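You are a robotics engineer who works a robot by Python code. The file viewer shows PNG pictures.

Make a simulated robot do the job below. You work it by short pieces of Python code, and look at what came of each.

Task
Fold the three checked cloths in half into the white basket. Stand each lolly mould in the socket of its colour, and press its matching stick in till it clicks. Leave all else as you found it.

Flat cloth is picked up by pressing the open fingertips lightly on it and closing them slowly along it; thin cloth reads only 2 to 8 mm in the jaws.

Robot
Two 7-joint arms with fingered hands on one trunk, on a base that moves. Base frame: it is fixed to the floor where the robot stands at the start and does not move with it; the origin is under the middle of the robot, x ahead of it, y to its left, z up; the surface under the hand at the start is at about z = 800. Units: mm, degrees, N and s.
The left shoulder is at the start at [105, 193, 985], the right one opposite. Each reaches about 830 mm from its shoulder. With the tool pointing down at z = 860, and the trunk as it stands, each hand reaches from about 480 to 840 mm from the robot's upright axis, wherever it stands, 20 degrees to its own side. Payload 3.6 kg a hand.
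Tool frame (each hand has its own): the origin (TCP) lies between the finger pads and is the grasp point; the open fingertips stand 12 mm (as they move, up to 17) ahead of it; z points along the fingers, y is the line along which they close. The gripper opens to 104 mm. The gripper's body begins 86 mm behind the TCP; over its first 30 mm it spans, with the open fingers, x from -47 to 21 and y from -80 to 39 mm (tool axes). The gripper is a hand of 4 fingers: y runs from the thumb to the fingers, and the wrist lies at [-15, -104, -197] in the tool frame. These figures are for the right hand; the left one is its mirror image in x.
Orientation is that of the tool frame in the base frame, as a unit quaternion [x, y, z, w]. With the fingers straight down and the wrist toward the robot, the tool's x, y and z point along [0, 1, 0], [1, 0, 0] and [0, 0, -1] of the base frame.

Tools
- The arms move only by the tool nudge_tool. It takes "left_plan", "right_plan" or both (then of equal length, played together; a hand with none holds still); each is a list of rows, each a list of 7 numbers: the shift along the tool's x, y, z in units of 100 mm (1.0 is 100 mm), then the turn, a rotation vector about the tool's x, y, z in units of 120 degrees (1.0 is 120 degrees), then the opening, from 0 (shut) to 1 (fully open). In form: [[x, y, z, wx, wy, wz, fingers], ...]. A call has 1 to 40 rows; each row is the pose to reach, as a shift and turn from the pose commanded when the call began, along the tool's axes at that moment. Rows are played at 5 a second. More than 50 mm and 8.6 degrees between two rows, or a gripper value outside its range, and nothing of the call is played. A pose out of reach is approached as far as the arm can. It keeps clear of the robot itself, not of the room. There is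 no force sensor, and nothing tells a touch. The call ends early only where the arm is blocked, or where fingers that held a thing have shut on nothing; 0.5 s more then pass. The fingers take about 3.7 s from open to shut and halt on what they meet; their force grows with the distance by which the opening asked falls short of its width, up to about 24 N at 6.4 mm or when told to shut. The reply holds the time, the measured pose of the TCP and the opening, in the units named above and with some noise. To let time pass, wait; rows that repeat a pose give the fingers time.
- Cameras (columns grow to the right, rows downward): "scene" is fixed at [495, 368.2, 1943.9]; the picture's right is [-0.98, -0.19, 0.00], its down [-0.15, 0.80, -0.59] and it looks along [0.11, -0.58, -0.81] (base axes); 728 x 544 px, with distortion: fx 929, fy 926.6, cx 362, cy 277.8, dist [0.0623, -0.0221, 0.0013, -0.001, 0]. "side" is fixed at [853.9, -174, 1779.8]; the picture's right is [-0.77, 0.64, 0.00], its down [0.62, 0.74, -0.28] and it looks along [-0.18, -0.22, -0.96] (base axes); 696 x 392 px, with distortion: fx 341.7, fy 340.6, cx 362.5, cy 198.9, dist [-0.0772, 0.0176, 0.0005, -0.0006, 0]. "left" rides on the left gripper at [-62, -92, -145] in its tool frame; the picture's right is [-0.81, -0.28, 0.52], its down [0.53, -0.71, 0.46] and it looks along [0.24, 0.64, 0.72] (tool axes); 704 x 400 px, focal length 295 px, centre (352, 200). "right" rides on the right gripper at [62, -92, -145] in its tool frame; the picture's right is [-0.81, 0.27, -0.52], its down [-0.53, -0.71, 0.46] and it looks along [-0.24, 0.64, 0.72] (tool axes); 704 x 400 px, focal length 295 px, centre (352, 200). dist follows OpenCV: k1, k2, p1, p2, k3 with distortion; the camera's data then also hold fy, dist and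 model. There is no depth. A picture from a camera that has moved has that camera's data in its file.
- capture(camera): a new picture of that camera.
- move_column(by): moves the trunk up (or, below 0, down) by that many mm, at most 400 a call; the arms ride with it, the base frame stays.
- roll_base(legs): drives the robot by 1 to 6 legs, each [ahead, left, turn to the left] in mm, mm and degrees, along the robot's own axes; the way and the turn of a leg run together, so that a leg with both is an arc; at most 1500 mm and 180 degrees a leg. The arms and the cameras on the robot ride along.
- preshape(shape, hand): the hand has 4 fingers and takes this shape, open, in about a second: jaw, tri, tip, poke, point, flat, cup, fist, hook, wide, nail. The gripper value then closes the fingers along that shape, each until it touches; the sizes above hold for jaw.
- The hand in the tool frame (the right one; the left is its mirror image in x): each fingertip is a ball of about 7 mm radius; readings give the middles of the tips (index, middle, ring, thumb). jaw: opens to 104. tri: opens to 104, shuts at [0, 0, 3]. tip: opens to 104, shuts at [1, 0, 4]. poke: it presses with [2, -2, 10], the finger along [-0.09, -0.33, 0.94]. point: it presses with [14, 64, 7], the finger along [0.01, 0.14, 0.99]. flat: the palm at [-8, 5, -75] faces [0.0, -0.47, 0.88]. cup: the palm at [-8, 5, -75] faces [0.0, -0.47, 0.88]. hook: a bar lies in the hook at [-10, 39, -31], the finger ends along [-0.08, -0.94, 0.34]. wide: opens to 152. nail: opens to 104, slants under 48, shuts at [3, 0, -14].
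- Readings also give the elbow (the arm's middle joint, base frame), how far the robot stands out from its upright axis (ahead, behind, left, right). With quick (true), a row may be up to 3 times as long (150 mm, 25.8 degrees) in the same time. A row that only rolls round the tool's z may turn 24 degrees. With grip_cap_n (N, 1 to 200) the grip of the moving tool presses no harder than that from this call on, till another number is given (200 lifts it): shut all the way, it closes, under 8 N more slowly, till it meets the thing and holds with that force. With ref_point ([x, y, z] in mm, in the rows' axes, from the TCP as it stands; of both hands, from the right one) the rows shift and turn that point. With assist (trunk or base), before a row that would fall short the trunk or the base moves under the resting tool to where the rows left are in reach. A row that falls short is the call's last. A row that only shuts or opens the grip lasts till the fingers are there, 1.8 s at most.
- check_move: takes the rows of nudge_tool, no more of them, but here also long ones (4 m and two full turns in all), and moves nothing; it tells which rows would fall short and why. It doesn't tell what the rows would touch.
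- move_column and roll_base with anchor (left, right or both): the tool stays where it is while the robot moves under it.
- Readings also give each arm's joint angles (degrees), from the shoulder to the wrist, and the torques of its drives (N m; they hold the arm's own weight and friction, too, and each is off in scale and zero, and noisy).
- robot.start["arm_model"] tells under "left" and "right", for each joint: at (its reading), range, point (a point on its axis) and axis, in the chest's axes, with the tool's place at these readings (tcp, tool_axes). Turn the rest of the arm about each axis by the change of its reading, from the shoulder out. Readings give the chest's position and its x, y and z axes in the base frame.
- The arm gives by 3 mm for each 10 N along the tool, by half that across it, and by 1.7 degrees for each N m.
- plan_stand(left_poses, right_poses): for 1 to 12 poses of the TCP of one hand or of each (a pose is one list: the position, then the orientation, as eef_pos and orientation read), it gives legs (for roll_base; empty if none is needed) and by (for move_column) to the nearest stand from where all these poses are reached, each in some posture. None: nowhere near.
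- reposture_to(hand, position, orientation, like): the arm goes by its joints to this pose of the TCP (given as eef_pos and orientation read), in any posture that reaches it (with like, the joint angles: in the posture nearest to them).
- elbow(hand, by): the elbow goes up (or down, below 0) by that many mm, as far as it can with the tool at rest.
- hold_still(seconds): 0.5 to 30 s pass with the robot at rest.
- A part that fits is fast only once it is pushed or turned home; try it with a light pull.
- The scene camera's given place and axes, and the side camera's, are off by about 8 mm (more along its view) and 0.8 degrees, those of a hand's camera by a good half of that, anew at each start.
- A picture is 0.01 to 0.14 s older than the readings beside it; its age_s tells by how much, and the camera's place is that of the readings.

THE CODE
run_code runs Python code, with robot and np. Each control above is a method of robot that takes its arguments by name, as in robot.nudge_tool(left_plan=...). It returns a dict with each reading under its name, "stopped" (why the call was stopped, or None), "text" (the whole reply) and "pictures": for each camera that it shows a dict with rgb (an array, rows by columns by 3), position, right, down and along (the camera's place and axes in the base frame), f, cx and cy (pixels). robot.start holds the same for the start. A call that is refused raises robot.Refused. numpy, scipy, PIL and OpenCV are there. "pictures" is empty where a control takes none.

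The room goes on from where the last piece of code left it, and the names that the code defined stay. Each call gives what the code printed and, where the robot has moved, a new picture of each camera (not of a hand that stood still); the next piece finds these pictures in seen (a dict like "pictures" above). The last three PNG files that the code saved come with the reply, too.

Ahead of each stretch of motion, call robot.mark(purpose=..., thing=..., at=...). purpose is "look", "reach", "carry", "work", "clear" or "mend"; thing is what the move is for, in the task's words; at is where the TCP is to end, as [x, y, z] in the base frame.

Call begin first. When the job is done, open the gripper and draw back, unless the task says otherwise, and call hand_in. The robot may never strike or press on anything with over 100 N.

Request:
begin()

```text
The code runs in /workdir/runs/start0.
clock: 0.0
left_eef_pos: [418.0, -41.2, 1023.1]
left_orientation: [0.707, 0.707, 0.0, 0.0]
left_opening: 103.7
left_shape: jaw
left_fingertips: [[-5.7, 58.1, 2.9], [11.1, 59.0, 4.7], [28.4, 60.1, 0.0], [-0.5, -59.5, 1.8]]
left_joint angles: [160.4, 15.9, -72.8, 112.4, 91.2, -106.4, 95.8]
left_joint torques: [14.9, 1.66, 4.76, -3.07, -0.4, -0.23, 0.17]
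left_elbow: [362.0, 251.0, 1154.0]
right_eef_pos: [356.0, -445.7, 1028.1]
right_orientation: [0.707, 0.707, 0.0, 0.0]
right_opening: 103.7
right_shape: jaw
right_fingertips: [[6.0, 57.7, 3.6], [-11.1, 58.9, 4.2], [-28.6, 58.8, -0.1], [-0.3, -58.6, 1.5]]
right_joint angles: [-37.1, 81.7, 129.6, 110.9, 99.3, -104.7, 15.0]
right_joint torques: [3.47, 3.49, 4.79, -0.86, -0.16, 0.73, -0.02]
right_elbow: [78.0, -505.0, 998.0]
trunk travel left (down, up): [-213.0, 323.0]
robot x, y, heading: [2.1, -2.6, -0.0]
stands out: [490.0, 300.0, 310.0, 570.0]
chest position: [89.2, 0.0, 997.7]
chest axes: [[0.7803, 0.0, -0.6253], [0.0, 1.0, 0.0], [0.6253, 0.0, 0.7803]]
at 0 s; pictures: scene, right, left, side
```

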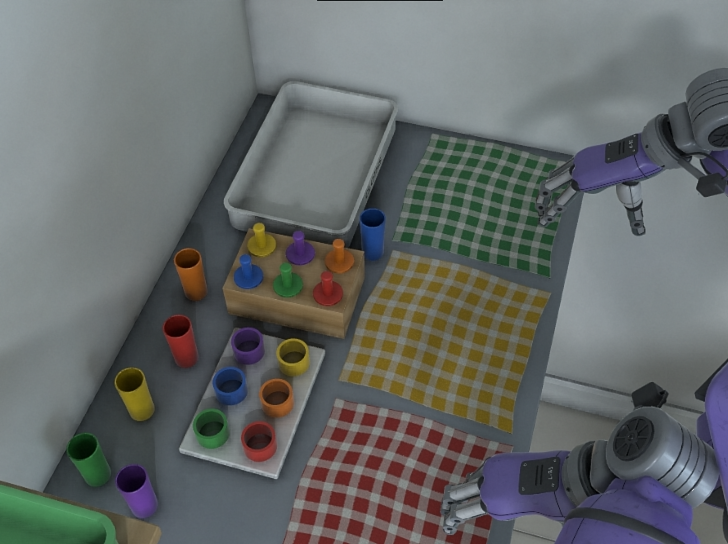

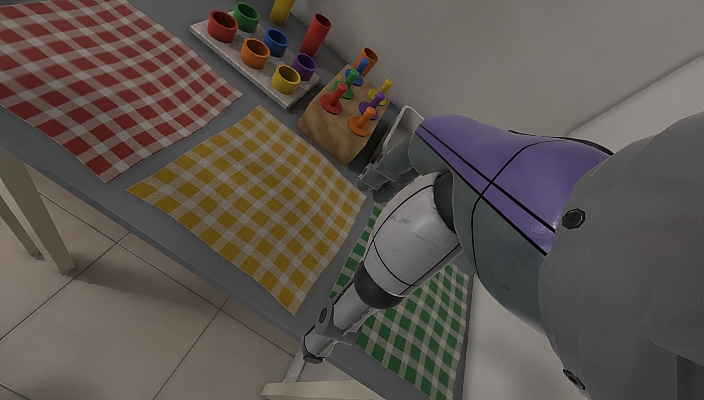

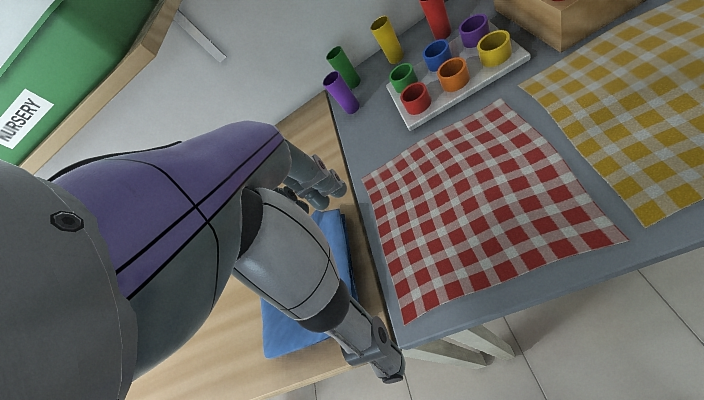

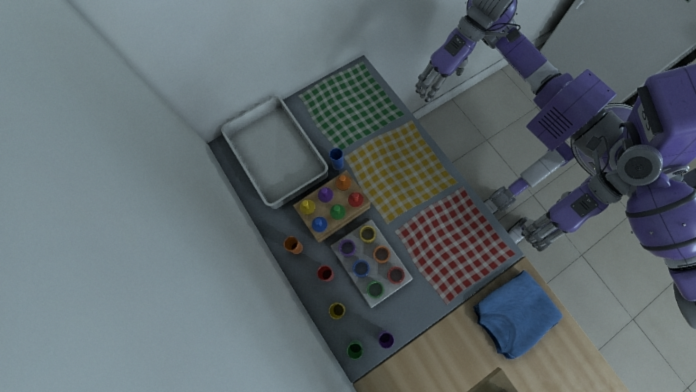

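```python
import numpy as np, cv2, json
from PIL import Image
S=robot.start
print(S.keys())
for k,v in S['pictures'].items():
    print(k,{a:(b if a!='rgb' else b.shape) for a,b in v.items()})
print(json.dumps(S['arm_model'],default=str))
def save(rgb,name,box=None,sc=2,gain=1.0):
    im=np.clip(rgb.astype(float)*gain,0,255).astype(np.uint8)
    if box: im=im[box[1]:box[3],box[0]:box[2]]
    im=cv2.resize(im,None,fx=sc,fy=sc,interpolation=cv2.INTER_CUBIC)
    Image.fromarray(im).save(name)
P0=S['pictures']
save(P0['scene']['rgb'],'a.png',sc=2,gain=1.3)
save(P0['side']['rgb'],'b.png',box=(190,30,570,392),sc=4,gain=1.6)
```

```text
dict_keys(['stopped', 'text', 'clock', 'left_eef_pos', 'left_orientation', 'left_opening', 'left_shape', 'left_fingertips', 'left_joint angles', 'left_joint torques', 'left_elbow', 'right_eef_pos', 'right_orientation', 'right_opening', 'right_shape', 'right_fingertips', 'right_joint angles', 'right_joint torques', 'right_elbow', 'trunk travel left (down, up)', 'robot x, y, heading', 'stands out', 'chest position', 'chest axes', 'pictures', 'arm_model'])
scene {'position': array([ 495. ,  368.2, 1943.9]), 'right': array([-0.9825, -0.1864,  0.    ]), 'down': array([-0.151 ,  0.7958, -0.5865]), 'along': array([ 0.1093, -0.5762, -0.81  ]), 'f': 929.0, 'cx': 362.0, 'cy': 277.8, 'fy': 926.6, 'dist': array([ 0.0623, -0.0221,  0.0013, -0.001 ,  0.    ]), 'model': 'radial', 'age_s': 0.035, 'rgb': (544, 728, 3)}
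right {'position': array([ 265.5, -382.9, 1174.1]), 'right': array([ 0.275 , -0.8099,  0.5181]), 'down': array([-0.7124, -0.5336, -0.4559]), 'along': array([ 0.6457, -0.2437, -0.7237]), 'f': 295.4, 'cx': 352.0, 'cy': 200.0, 'age_s': 0.044, 'rgb': (400, 704, 3)}
left {'position': array([ 326.9, -103.1, 1168.1]), 'right': array([-0.2738, -0.811 , -0.517 ]), 'down': array([-0.7131,  0.5319, -0.4567]), 'along': array([ 0.6454,  0.2436, -0.7239]), 'f': 295.4, 'cx': 352.0, 'cy': 200.0, 'age_s': 0.041, 'rgb': (400, 704, 3)}
side {'position': array([ 853.9, -174. , 1779.8]), 'right': array([-0.7675,  0.641 ,  0.    ]), 'down': array([ 0.6151,  0.7365, -0.2816]), 'along': array([-0.1805, -0.2161, -0.9595]), 'f': 341.7, 'cx': 362.5, 'cy': 198.9, 'fy': 340.6, 'dist': array([-0.0772,  0.0176,  0.0005, -0.0006,  0.    ]), 'model': 'radial', 'age_s': 0.021, 'rgb': (392, 696, 3)}
{"left": {"at": [160.37, 15.94, -72.83, 112.35, 91.17, -106.41, 95.8], "range": [[-66.0, 170.0], [-23.0, 147.0], [-147.0, 147.0], [2.0, 144.0], [-164.0, 164.0], [-115.0, 115.0], [-172.0, 172.0]], "point": [[20.0, 124.6, 0.0], [20.0, 192.6, 0.0], [50.2, 218.3, 84.8], [115.3, 251.5, 292.7], [94.4, 160.8, 318.7], [35.9, -26.1, 314.0], [89.2, -26.1, 300.4]], "axis": [[0.0, -1.0, 0.0], [-0.9419, 0.0, 0.336], [-0.323, -0.2746, -0.9057], [0.9271, -0.2838, -0.2447], [0.2985, 0.9541, 0.0242], [-0.2454, 0.1012, -0.9641], [-0.9691, 0.0008, 0.2467]], "slides": [false, false, false, false, false, false, false], "tcp": [240.8, -41.2, 225.4], "tool_axes": [[0.0008, 1.0, 0.0], [0.7802, -0.0007, 0.6255], [0.6255, -0.0005, -0.7802]]}, "right": {"at": [-37.1, 81.74, 129.64, 110.94, 99.28, -104.71, 15.03], "range": [[-66.0, 170.0], [-23.0, 147.0], [-147.0, 147.0], [2.0, 144.0], [-164.0, 164.0], [-115.0, 115.0], [-172.0, 172.0]],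 "point": [[20.0, -124.6, 0.0], [20.0, -192.6, 0.0], [11.9, -285.2, -10.7], [-8.5, -504.6, -6.8], [-12.7, -509.6, 89.6], [-15.6, -460.6, 279.2], [37.6, -460.6, 265.6]], "axis": [[0.0, -1.0, 0.0], [-0.7976, 0.0, 0.6031], [-0.0867, -0.9896, -0.1146], [-0.995, 0.0916, -0.0391], [-0.015, 0.2504, 0.968], [0.0633, -0.966, 0.2508], [0.969, -0.0006, -0.2471]], "slides": [false, false, false, false, false, false, false], "tcp": [189.2, -445.7, 190.6], "tool_axes": [[0.0008, 1.0, 0.0004], [0.7805, -0.0009, 0.6252], [0.6252, -0.0001, -0.7805]]}}
at 0 s; pictures: a.png, b.png
```

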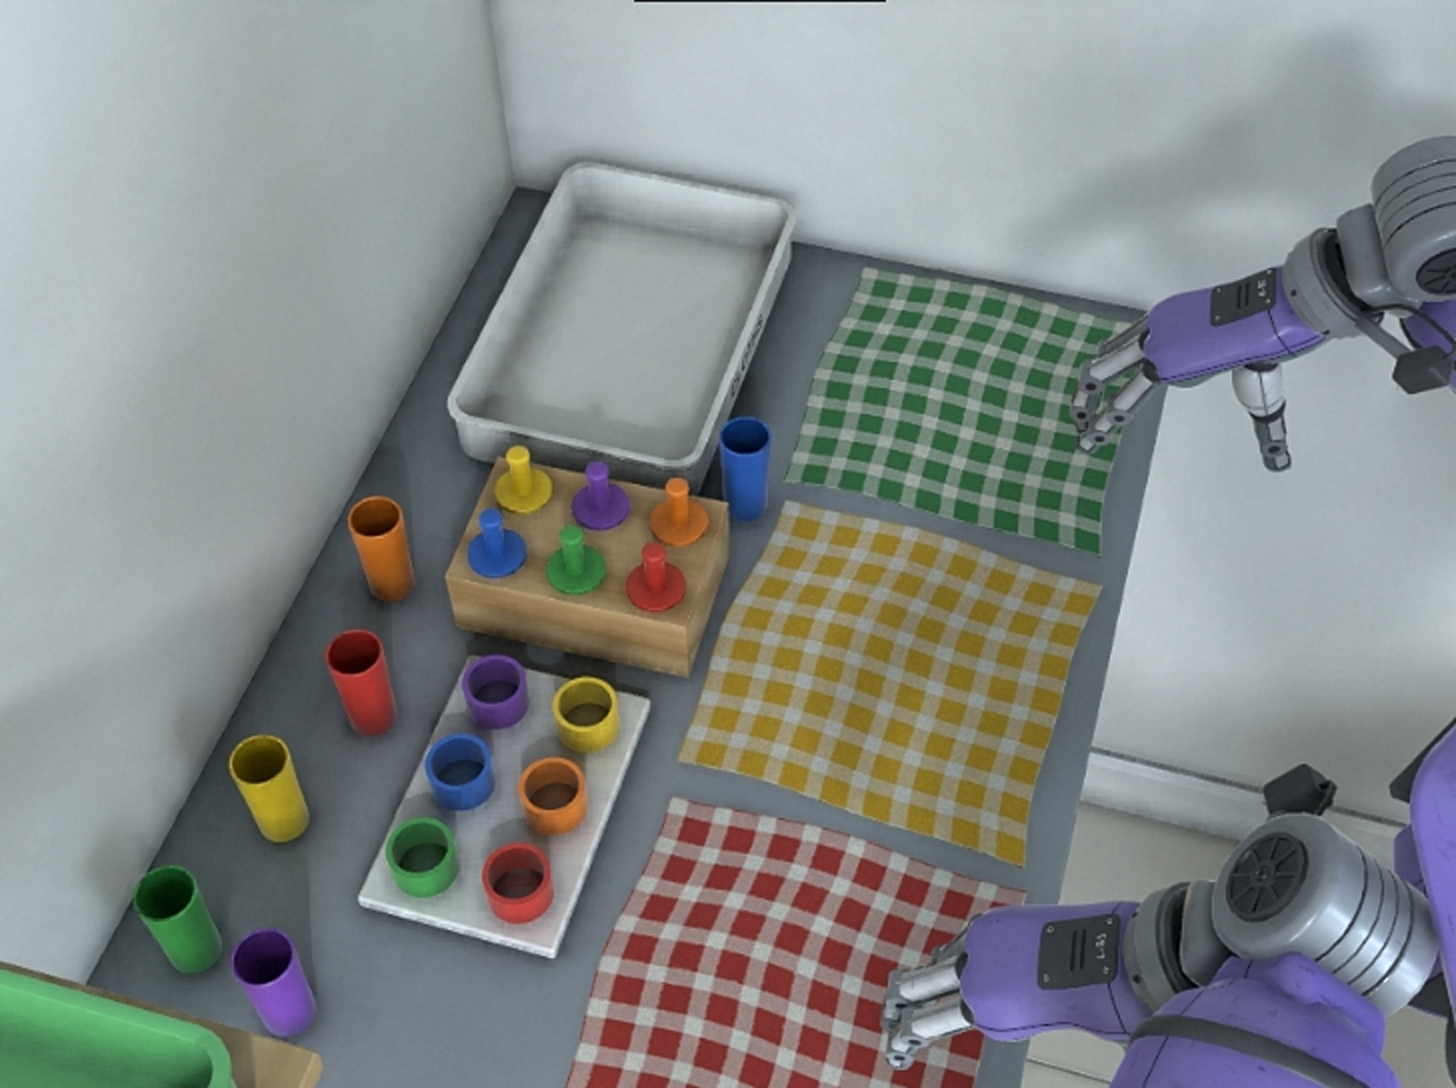

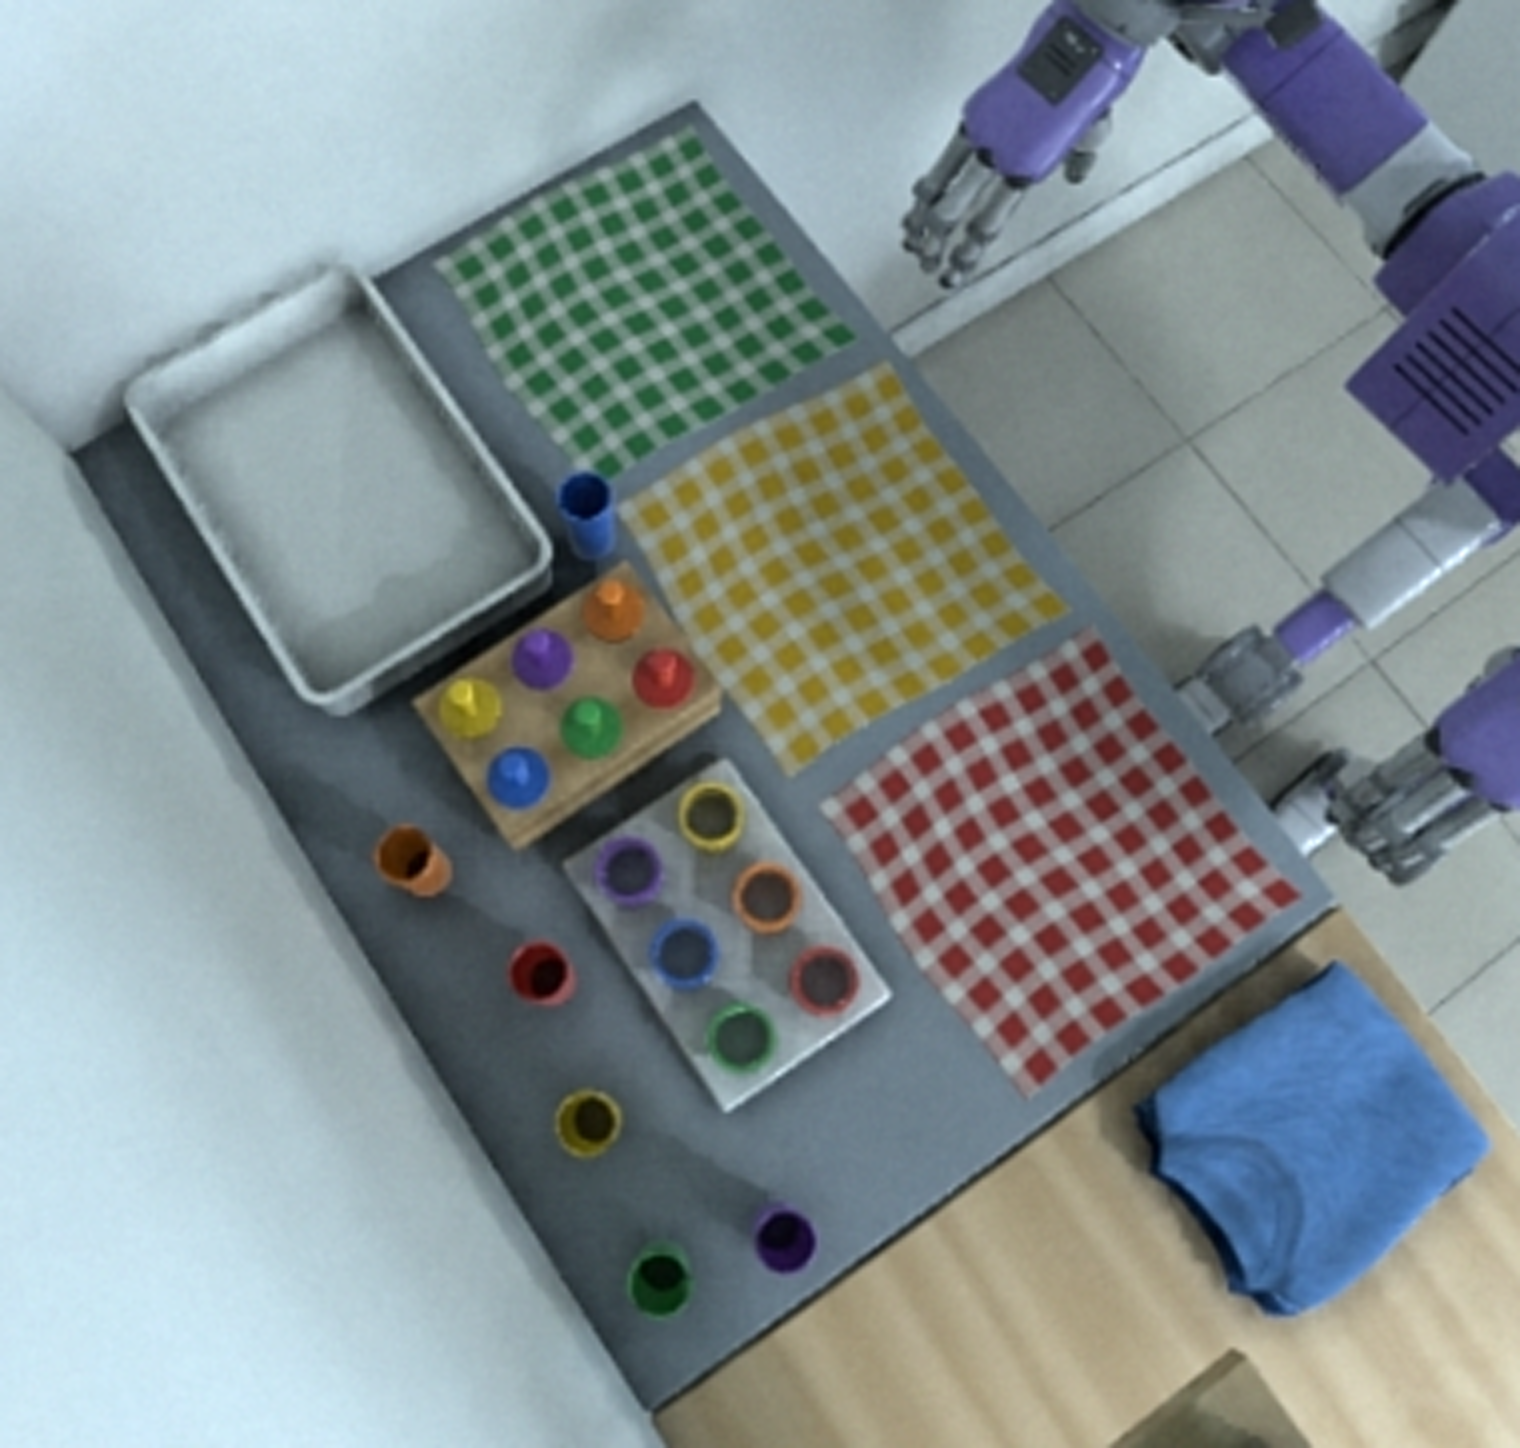

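```python
from scipy.spatial.transform import Rotation as Rot
from scipy.optimize import least_squares
def cap(cam,n=1):
    ps=[robot.capture(camera=cam)['pictures'][cam] for i in range(n)]
    p=dict(ps[0]); p['rgb']=np.mean([q['rgb'] for q in ps],axis=0)
    for k in ['position','right','down','along']: p[k]=np.mean([q[k] for q in ps],axis=0)
    return p
def camR(c):
    R=np.array([c['right'],c['down'],c['along']],float)
    u,s,vt=np.linalg.svd(R); return u@vt
def camK(c):
    return np.array([[c['f'],0,c['cx']],[0,c.get('fy',c['f']),c['cy']],[0,0,1]],float), np.array(c.get('dist',np.zeros(5)),float)
def proj(c,P):
    P=np.atleast_2d(np.array(P,float)); K,d=camK(c)
    Q=(P-c['position'])@camR(c).T
    x=Q[:,0]/Q[:,2]; y=Q[:,1]/Q[:,2]; r2=x*x+y*y
    k=1+d[0]*r2+d[1]*r2**2+d[4]*r2**3
    xd=x*k+2*d[2]*x*y+d[3]*(r2+2*x*x); yd=y*k+d[2]*(r2+2*y*y)+2*d[3]*x*y
    return np.c_[K[0,0]*xd+K[0,2],K[1,1]*yd+K[1,2]]
def ray(c,uv):
    uv=np.atleast_2d(np.array(uv,float)); K,d=camK(c)
    n=cv2.undistortPoints(uv.reshape(-1,1,2),K,d).reshape(-1,2)
    v=np.c_[n,np.ones(len(n))]@camR(c); return v/np.linalg.norm(v,axis=1)[:,None]
def onz(c,uv,z):
    v=ray(c,uv); t=(z-c['position'][2])/v[:,2]; return c['position']+v*t[:,None]
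def tri(obs):
    A=np.zeros((3,3));b=np.zeros(3)
    for c,uv in obs:
        v=ray(c,uv)[0]; M=np.eye(3)-np.outer(v,v); A+=M;b+=M@c['position']
    p=np.linalg.solve(A,b); return p,[np.round(proj(c,p)[0]-uv,1) for c,uv in obs]
A0={k:cap(k,6) for k in ['scene','side','left','right']}
np.set_printoptions(precision=1,suppress=True,linewidth=160)
print(robot.capture(camera='scene')['text'])
save(A0['left']['rgb'],'a.png',box=(300,0,704,400),sc=4,gain=1.4)
save(A0['right']['rgb'],'b.png',box=(0,0,480,400),sc=3,gain=2.2)
save(A0['left']['rgb'],'c.png',sc=2,gain=1.4)
```

```text
taken
at 0 s; pictures: a.png, b.png, c.png
```

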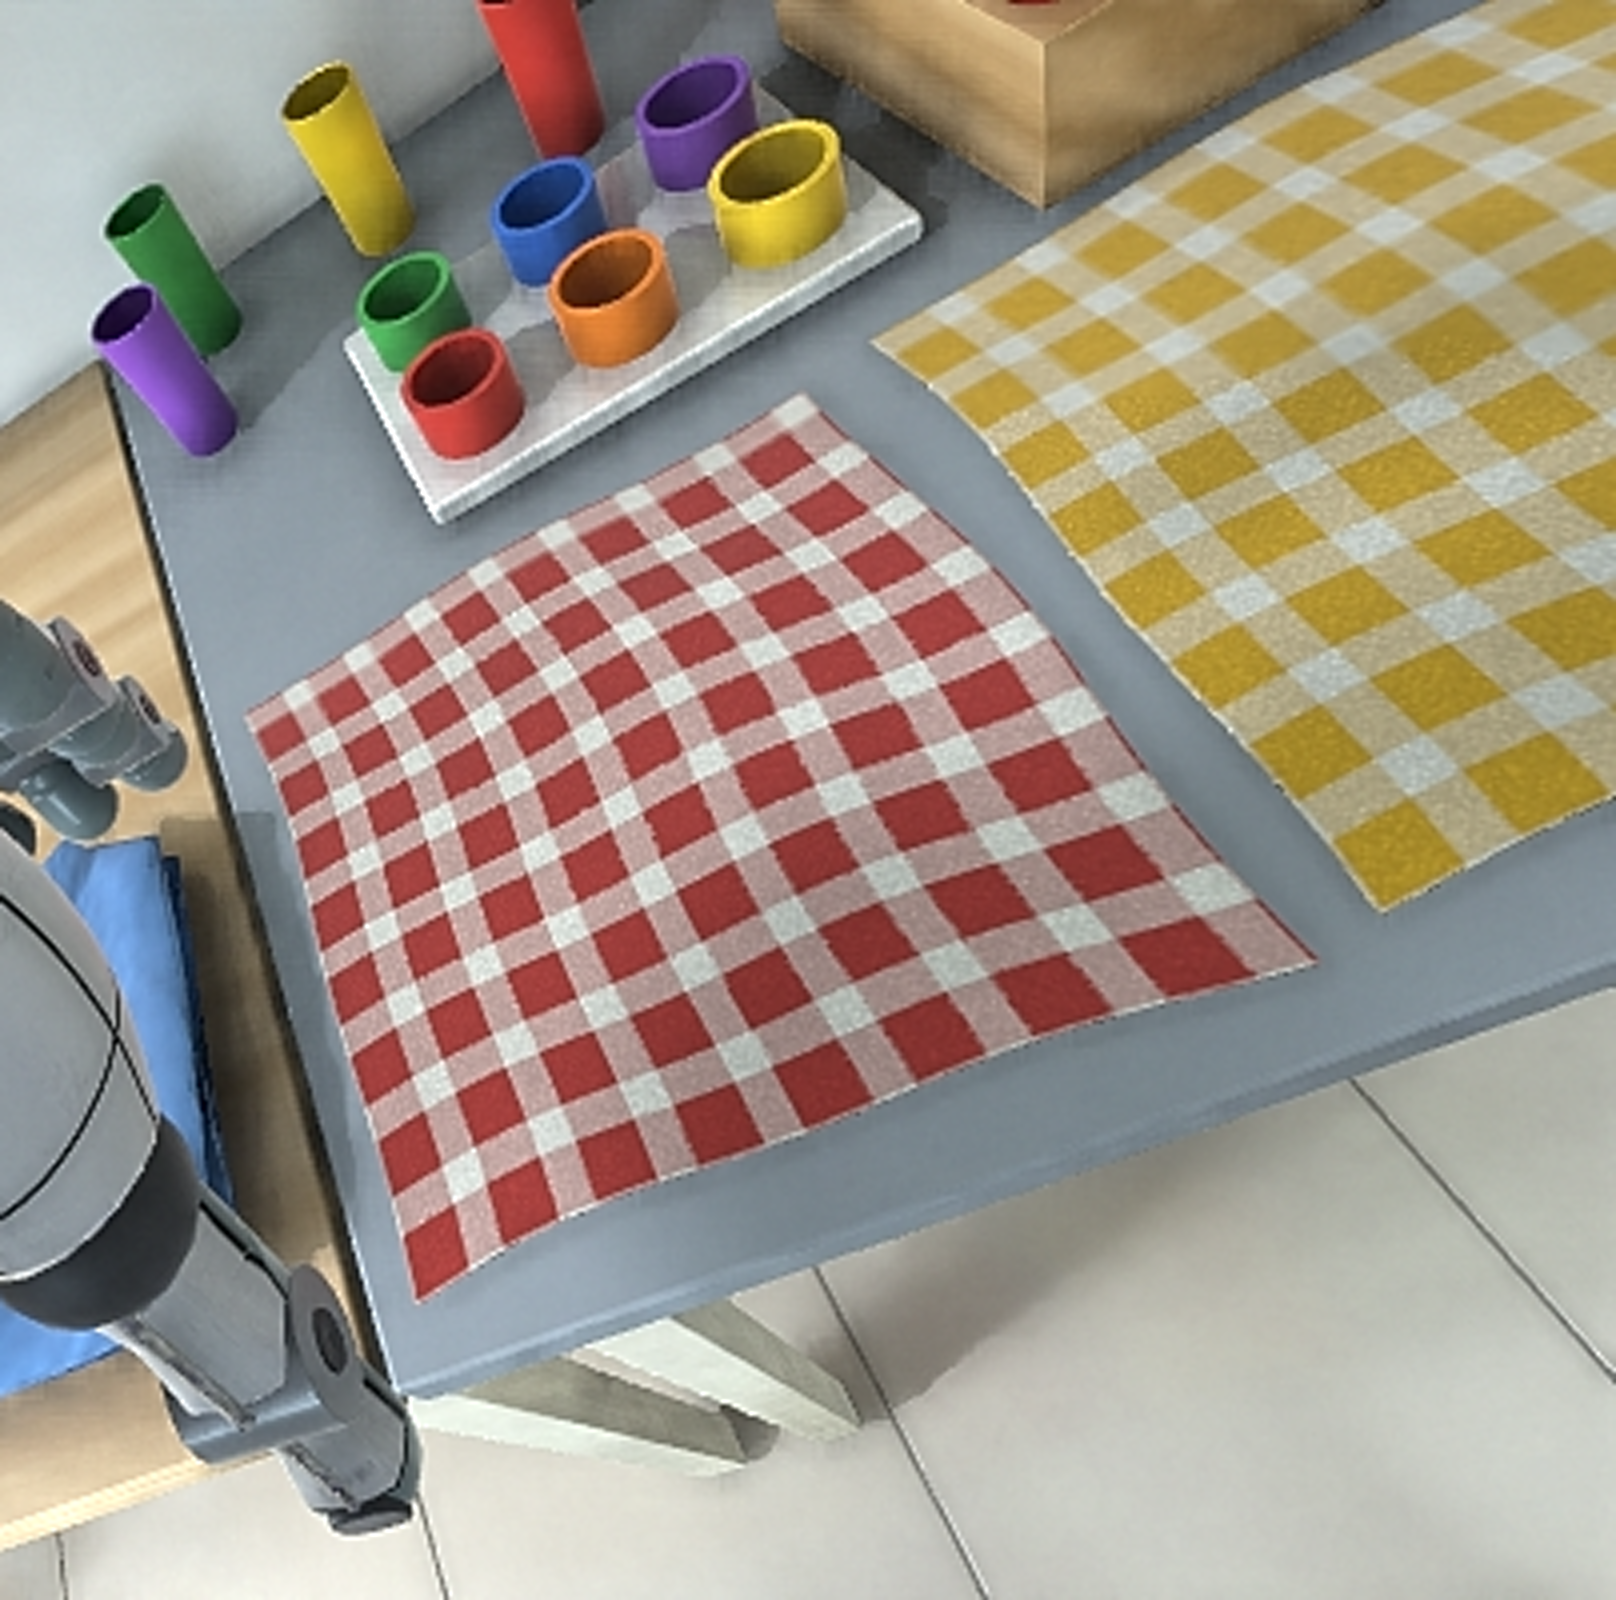

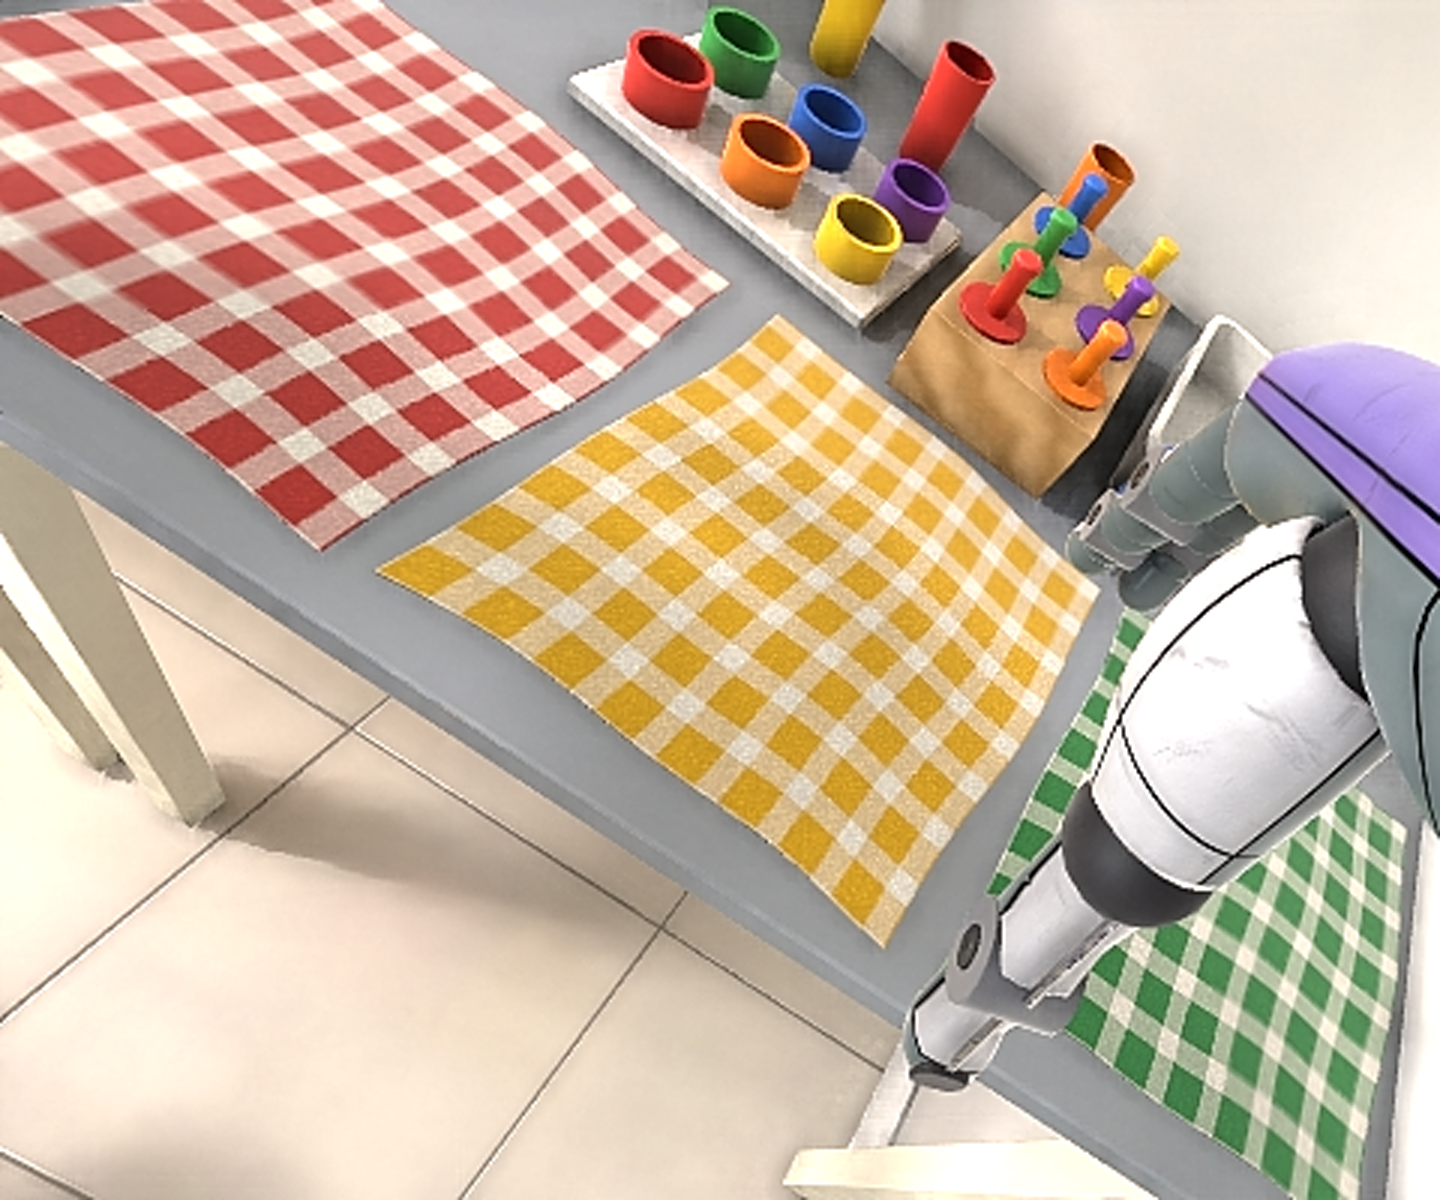

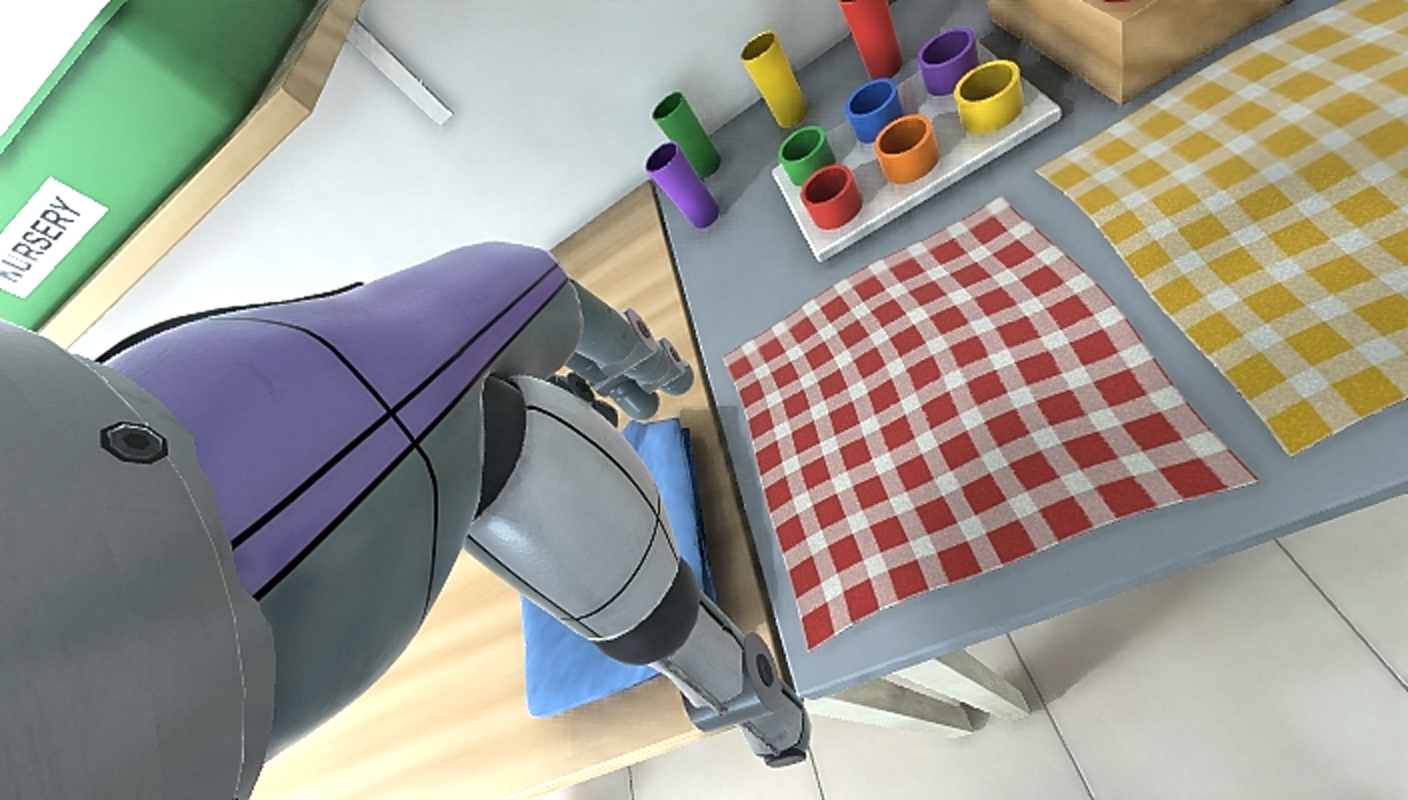

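```python
def U(pts,sc,box=(0,0)): return {k:np.array(v,float)/sc+np.array(box[:2]) for k,v in pts.items()}
obs0={
'scene':U(dict(R_fr=(671,798),Y_fl=(678,762),Y_fr=(787,501),Y_nl=(1024,866),Y_nr=(1102,587),G_fl=(785,481),G_fr=(864,268),G_nl=(1101,555),R_nr=(1026,892),
 s_purple=(495,678),s_yellow=(586,702),s_blue=(459,758),s_orange=(553,784),s_green=(421,843),s_red=(517,870),
 m_orange=(376,517),m_red=(356,652),m_yellow=(260,759),m_green=(165,892),m_purple=(263,954),m_blue=(745,436),
 k_yellow=(518,452),k_purple=(597,468),k_orange=(677,484),k_blue=(491,515),k_green=(572,533),k_red=(653,550),T_fr=(516,187),blk_nl_b=(688,676)),2),
'side':U(dict(R_fr=(820,803),R_fl=(1028,1099),R_nl=(1302,895),R_nr=(1091,625),Y_fl=(790,777),Y_nl=(1070,610),Y_nr=(887,362),Y_fr=(619,507),G_nl=(858,337),G_nr=(692,127),G_fr=(433,260),
 s_purple=(629,871),s_yellow=(711,816),s_blue=(684,954),s_orange=(767,898),s_green=(742,1039),s_red=(825,981),
 m_orange=(404,854),m_red=(539,972),m_yellow=(588,1123),m_green=(659,1285),m_purple=(785,1242),m_blue=(585,496),
 k_yellow=(461,693),k_purple=(537,643),k_orange=(610,592),k_blue=(512,767),k_green=(588,713),k_red=(665,662),T_fr=(72,455),blk_nl_b=(720,712)),4,(190,30)),
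'left':U(dict(R_fr=(805,392),R_fl=(246,715),R_nl=(418,1302),R_nr=(1319,962),Y_fl=(871,343),Y_nl=(1384,912),
 s_purple=(694,96),s_yellow=(775,164),s_blue=(545,197),s_orange=(607,270),s_green=(405,288),s_red=(455,369),m_yellow=(317,92),m_green=(136,211),m_purple=(125,313),blk_nl_b=(1043,209)),4,(300,0)),
'right':U(dict(R_fr=(730,285),R_nr=(322,550),Y_fl=(778,314),Y_nl=(376,571),Y_nr=(885,948),Y_fr=(1101,590),G_nl=(987,892),
 s_red=(670,59),s_green=(742,34),s_orange=(770,142),s_blue=(831,110),s_yellow=(866,223),s_purple=(916,184),m_red=(969,62),m_orange=(1112,163),
 k_red=(1028,260),k_green=(1063,216),k_blue=(1095,182),k_yellow=(1166,244),k_purple=(1142,285),k_orange=(1114,330),blk_nl_b=(888,383)),3)}
def adj(c,x):
    d=dict(c); R=camR(c); # x in camera axes
    d['position']=c['position']+x[:3]@R
    R2=Rot.from_rotvec(np.radians(x[3:6])).as_matrix()@R
    d['right'],d['down'],d['along']=R2; return d
names=sorted({n for o in obs0.values() for n in o if sum(n in q for q in obs0.values())>1})
X0=np.array([tri([(A0[c],obs0[c][n]) for c in obs0 if n in obs0[c]])[0] for n in names])
cams=list(obs0)
def res(x):
    r=[];X=x[24:].reshape(-1,3)
    for i,c in enumerate(cams):
        cc=adj(A0[c],x[6*i:6*i+6]); idx=[j for j,n in enumerate(names) if n in obs0[c]]
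        r.append(((proj(cc,X[idx])-np.array([obs0[c][names[j]] for j in idx]))/0.4).ravel())
        s=1 if c in('scene','side') else .55
        r.append(x[6*i:6*i+6]/(s*np.array([4,4,7,.5,.5,.5])))
    for pre in ['s_','m_','k_']:
        z=X[[j for j,n in enumerate(names) if n.startswith(pre)],2]; r.append((z-z.mean())/0.3)
    z=X[[j for j,n in enumerate(names) if n[0] in 'RYG'],2]; r.append((z-z.mean())/1.0)
    return np.concatenate(r)
sol=least_squares(res,np.r_[np.zeros(24),X0.ravel()],loss='soft_l1')
print(np.round(sol.x[:24].reshape(4,6),2).tolist(), np.sqrt(np.mean(res(sol.x)**2)))
PT=dict(zip(names,sol.x[24:].reshape(-1,3)))
CX={c:sol.x[6*i:6*i+6] for i,c in enumerate(cams)}
C0={c:adj(A0[c],CX[c]) for c in cams}
for n,x0 in zip(names,X0): print(n,PT[n],x0)
```

```text
[[0.1, 0.96, 0.78, -0.99, 0.59, 0.0], [-0.91, -0.54, 6.48, 0.23, 0.05, 0.36], [-1.88, -1.34, 4.67, -0.17, -0.19, -0.06], [0.01, 2.18, -6.28, -0.48, -0.22, 0.32]] 3.9327752980554087
G_fr [ 609.9 -801.2  800.7] [ 589.8 -846.3  729.2]
G_nl [ 391.6 -523.9  802.9] [ 391.4 -505.5  829.3]
R_fl [687.3 -10.7 800.6] [686.1  -9.4 798.6]
R_fr [ 664.6 -258.   800.3] [ 657.8 -255.2  795.7]
R_nl [438.2  15.2 800.8] [434.6  17.2 797.7]
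R_nr [ 414.6 -230.4  801.1] [ 408.8 -226.9  796. ]
T_fr [ 934.1 -845.8  799.8] [ 941.6 -923.5  692. ]
Y_fl [ 666.5 -286.2  800.3] [ 660.4 -284.   795.4]
Y_fr [ 630.6 -533.7  800.4] [ 620.7 -529.8  792.8]
Y_nl [ 417.9 -248.6  801.4] [ 412.2 -245.5  796.3]
Y_nr [ 382.3 -495.8  799.5] [ 374.  -491.9  790. ]
blk_nl_b [ 674.4 -358.1  799.6] [ 667.3 -355.2  795.8]
k_blue [ 821.3 -395.6  908.9] [ 814.5 -394.8  897. ]
k_green [ 761.3 -390.8  909. ] [ 753.6 -389.7  898.6]
k_orange [ 697.9 -447.7  909. ] [ 689.1 -445.7  900.1]
k_purple [ 757.6 -451.5  908.9] [ 749.3 -450.2  898.2]
k_red [ 701.5 -387.   908.9] [ 693.1 -385.1  899.3]
k_yellow [ 817.5 -455.3  909. ] [ 809.7 -454.6  897.6]
m_blue [ 662.5 -523.1  883.8] [ 648.2 -544.8  828.9]
m_green [948.9 -87.  883.8] [944.4 -82.9 877.4]
m_orange [ 911.1 -398.9  883.8] [ 905.3 -399.3  870.3]
m_purple [874.3 -58.  883.8] [869.4 -53.2 877.3]
m_red [ 888.8 -282.8  883.8] [ 884.3 -282.6  870.7]
m_yellow [ 923.7 -189.1  883.9] [ 917.5 -185.2  878.4]
s_blue [ 807.5 -236.1  841.4] [ 802.6 -234.2  834.9]
s_green [ 814.  -168.8  841.5] [ 809.8 -166.6  835. ]
s_orange [ 739.8 -229.1  841.5] [ 734.8 -227.   835.8]
s_purple [ 800.7 -303.4  841.4] [ 794.9 -301.5  835.4]
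s_red [ 746.4 -161.7  841.5] [ 742.2 -159.4  835.1]
s_yellow [ 733.3 -297.2  841.4] [ 727.3 -295.   835.9]
at 0 s; pictures: none, as the robot has not moved
```

```python
for c in cams:
    print(c,{n:np.round(proj(C0[c],PT[n])[0]-obs0[c][n],1).tolist() for n in names if n in obs0[c]})
```

```text
scene {'G_fr': [0.1, -0.1], 'G_nl': [-3.8, -0.7], 'R_fr': [0.4, -1.3], 'R_nr': [0.2, -0.2], 'T_fr': [-0.1, 0.1], 'Y_fl': [-0.2, -0.7], 'Y_fr': [0.2, -0.2], 'Y_nl': [-0.0, 0.3], 'Y_nr': [0.2, 0.1], 'blk_nl_b': [-0.3, -0.0], 'k_blue': [0.0, 0.3], 'k_green': [-0.0, 0.1], 'k_orange': [0.0, 0.3], 'k_purple': [0.1, 0.4], 'k_red': [0.5, 0.1], 'k_yellow': [0.1, 0.4], 'm_blue': [0.1, -0.0], 'm_green': [-0.1, -0.3], 'm_orange': [0.0, -0.8], 'm_purple': [0.1, 0.1], 'm_red': [-0.1, -0.7], 'm_yellow': [-0.0, -0.2], 's_blue': [0.0, 0.5], 's_green': [-0.0, 0.4], 's_orange': [-0.3, -0.1], 's_purple': [-0.1, 0.8], 's_red': [0.1, 0.2], 's_yellow': [-0.1, -0.1]}
side {'G_fr': [0.1, 0.3], 'G_nl': [-0.2, 0.7], 'R_fl': [-0.1, -0.1], 'R_fr': [-0.5, 0.8], 'R_nl': [0.0, 0.1], 'R_nr': [0.2, 0.2], 'T_fr': [0.0, -0.3], 'Y_fl': [0.2, 0.4], 'Y_fr': [-0.6, -0.1], 'Y_nl': [0.5, 0.1], 'Y_nr': [0.4, -0.6], 'blk_nl_b': [-0.3, -0.1], 'k_blue': [-0.2, -0.4], 'k_green': [0.1, 0.2], 'k_orange': [-0.0, 0.2], 'k_purple': [-0.2, -0.2], 'k_red': [-0.5, 0.2], 'k_yellow': [-0.1, 0.1], 'm_blue': [-0.1, 0.3], 'm_green': [0.3, 0.1], 'm_orange': [0.1, 0.1], 'm_purple': [-0.1, 0.0], 'm_red': [0.2, -0.1], 'm_yellow': [0.0, 0.4], 's_blue': [0.1, -0.4], 's_green': [-0.2, -0.3], 's_orange': [0.2, -0.4], 's_purple': [0.1, -0.4], 's_red': [0.1, -0.2], 's_yellow': [0.1, -0.4]}
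left {'R_fl': [-0.1, 0.0], 'R_fr': [-0.2, 0.1], 'R_nl': [0.0, 0.0], 'R_nr': [-0.2, -0.1], 'Y_fl': [0.3, 0.0], 'Y_nl': [0.1, 0.0], 'blk_nl_b': [1.0, 0.1], 'm_green': [0.1, 0.3], 'm_purple': [-0.0, -0.1], 'm_yellow': [0.3, 0.5], 's_blue': [-0.3, -0.5], 's_green': [0.0, -0.1], 's_orange': [-0.1, 0.3], 's_purple': [-0.1, -0.3], 's_red': [-0.4, -0.0], 's_yellow': [0.1, -0.1]}
right {'G_nl': [-11.8, 20.7], 'R_fr': [-0.2, -0.1], 'R_nr': [-0.0, 0.4], 'Y_fl': [-1.1, -0.1], 'Y_fr': [-0.6, -0.3], 'Y_nl': [0.3, 0.1], 'Y_nr': [0.2, -0.3], 'blk_nl_b': [-0.8, -0.4], 'k_blue': [0.1, -0.2], 'k_green': [0.3, 0.2], 'k_orange': [0.3, 0.1], 'k_purple': [0.3, -0.3], 'k_red': [0.1, -0.4], 'k_yellow': [0.4, 0.0], 'm_orange': [-0.5, -0.0], 'm_red': [-0.9, -0.0], 's_blue': [0.2, 0.2], 's_green': [0.1, -0.0], 's_orange': [0.0, 0.2], 's_purple': [0.3, 0.1], 's_red': [0.4, 0.2], 's_yellow': [-0.2, -0.2]}
at 0 s; pictures: none, as the robot has not moved
```

```python
del obs0['right']['G_nl']
sol=least_squares(res,sol.x,loss='soft_l1')
print(np.round(sol.x[:24].reshape(4,6),2).tolist(), np.sqrt(np.mean(res(sol.x)**2)))
PT=dict(zip(names,sol.x[24:].reshape(-1,3)))
CX={c:sol.x[6*i:6*i+6] for i,c in enumerate(cams)}
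C0={c:adj(A0[c],CX[c]) for c in cams}
for n in names: print(n,PT[n])
def ortho(c,z,xr=(300,1050),yr=(-900,100),s=1.5,gain=1.3,grid=50,name=None):
    # up = +x, left = +y
    xs=np.arange(xr[1],xr[0],-1/s); ys=np.arange(yr[1],yr[0],-1/s)
    Y,X=np.meshgrid(ys,xs); P=np.c_[X.ravel(),Y.ravel(),np.full(X.size,z)]
    uv=(proj(c,P)-0.5).astype(np.float32)
    behind=((P-c['position'])@camR(c)[2])<1; uv[behind]=-10
    im=cv2.remap(np.clip(c['rgb']*gain,0,255).astype(np.uint8),uv[:,0].reshape(X.shape),uv[:,1].reshape(X.shape),cv2.INTER_CUBIC)
    if grid:
        for x in range(int(np.ceil(xr[0]/grid)*grid),int(xr[1]),grid):
            r=int(round((xr[1]-x)*s)); im[r:r+1,::4]=255; cv2.putText(im,str(x),(2,r-2),0,.4,(0,255,255),1)
        for y in range(int(np.ceil(yr[0]/grid)*grid),int(yr[1]),grid):
            r=int(round((yr[1]-y)*s)); im[::4,r:r+1]=255; cv2.putText(im,str(y),(r+2,12),0,.4,(0,255,255),1)
    if name: Image.fromarray(im).save(name)
    return im
ortho(C0['scene'],800,name='a.png'); ortho(C0['side'],800,gain=1.7,name='b.png');
```

```text
[[-0.63, 1.09, 1.68, -1.01, 0.46, -0.01], [-0.22, 0.67, 7.08, 0.04, -0.02, 0.3], [-1.54, -0.91, 3.08, -0.15, -0.23, -0.1], [0.53, 2.17, -7.93, -0.38, -0.19, 0.39]] 0.751936860398868
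G_fr [ 606.8 -801.3  801.5]
G_nl [ 383.4 -526.   801.2]
R_fl [685.2 -11.4 801.5]
R_fr [ 662.4 -258.4  801.2]
R_nl [436.4  14.7 801.7]
R_nr [ 412.7 -230.8  802.1]
T_fr [ 930.6 -846.3  800.2]
Y_fl [ 664.1 -286.5  801.3]
Y_fr [ 628.  -533.7  801.6]
Y_nl [ 416.  -248.9  802.5]
Y_nr [ 380.3 -495.9  800.9]
blk_nl_b [ 671.8 -358.3  800.8]
k_blue [ 818.6 -395.6  910. ]
k_green [ 758.7 -390.8  910.1]
k_orange [ 695.4 -447.6  910.1]
k_purple [ 754.9 -451.5  910. ]
k_red [ 699.1 -387.1  909.9]
k_yellow [ 814.7 -455.3  910. ]
m_blue [ 659.8 -523.2  884.6]
m_green [946.4 -87.9 884.6]
m_orange [ 908.2 -399.1  884.5]
m_purple [872.1 -58.8 884.6]
m_red [ 886.2 -283.2  884.5]
m_yellow [ 921.1 -189.7  884.6]
s_blue [ 804.9 -236.6  842.3]
s_green [ 811.6 -169.3  842.3]
s_orange [ 737.5 -229.6  842.4]
s_purple [ 798.1 -303.7  842.3]
s_red [ 744.2 -162.2  842.3]
s_yellow [ 730.9 -297.6  842.3]
at 0 s; pictures: a.png, b.png
```

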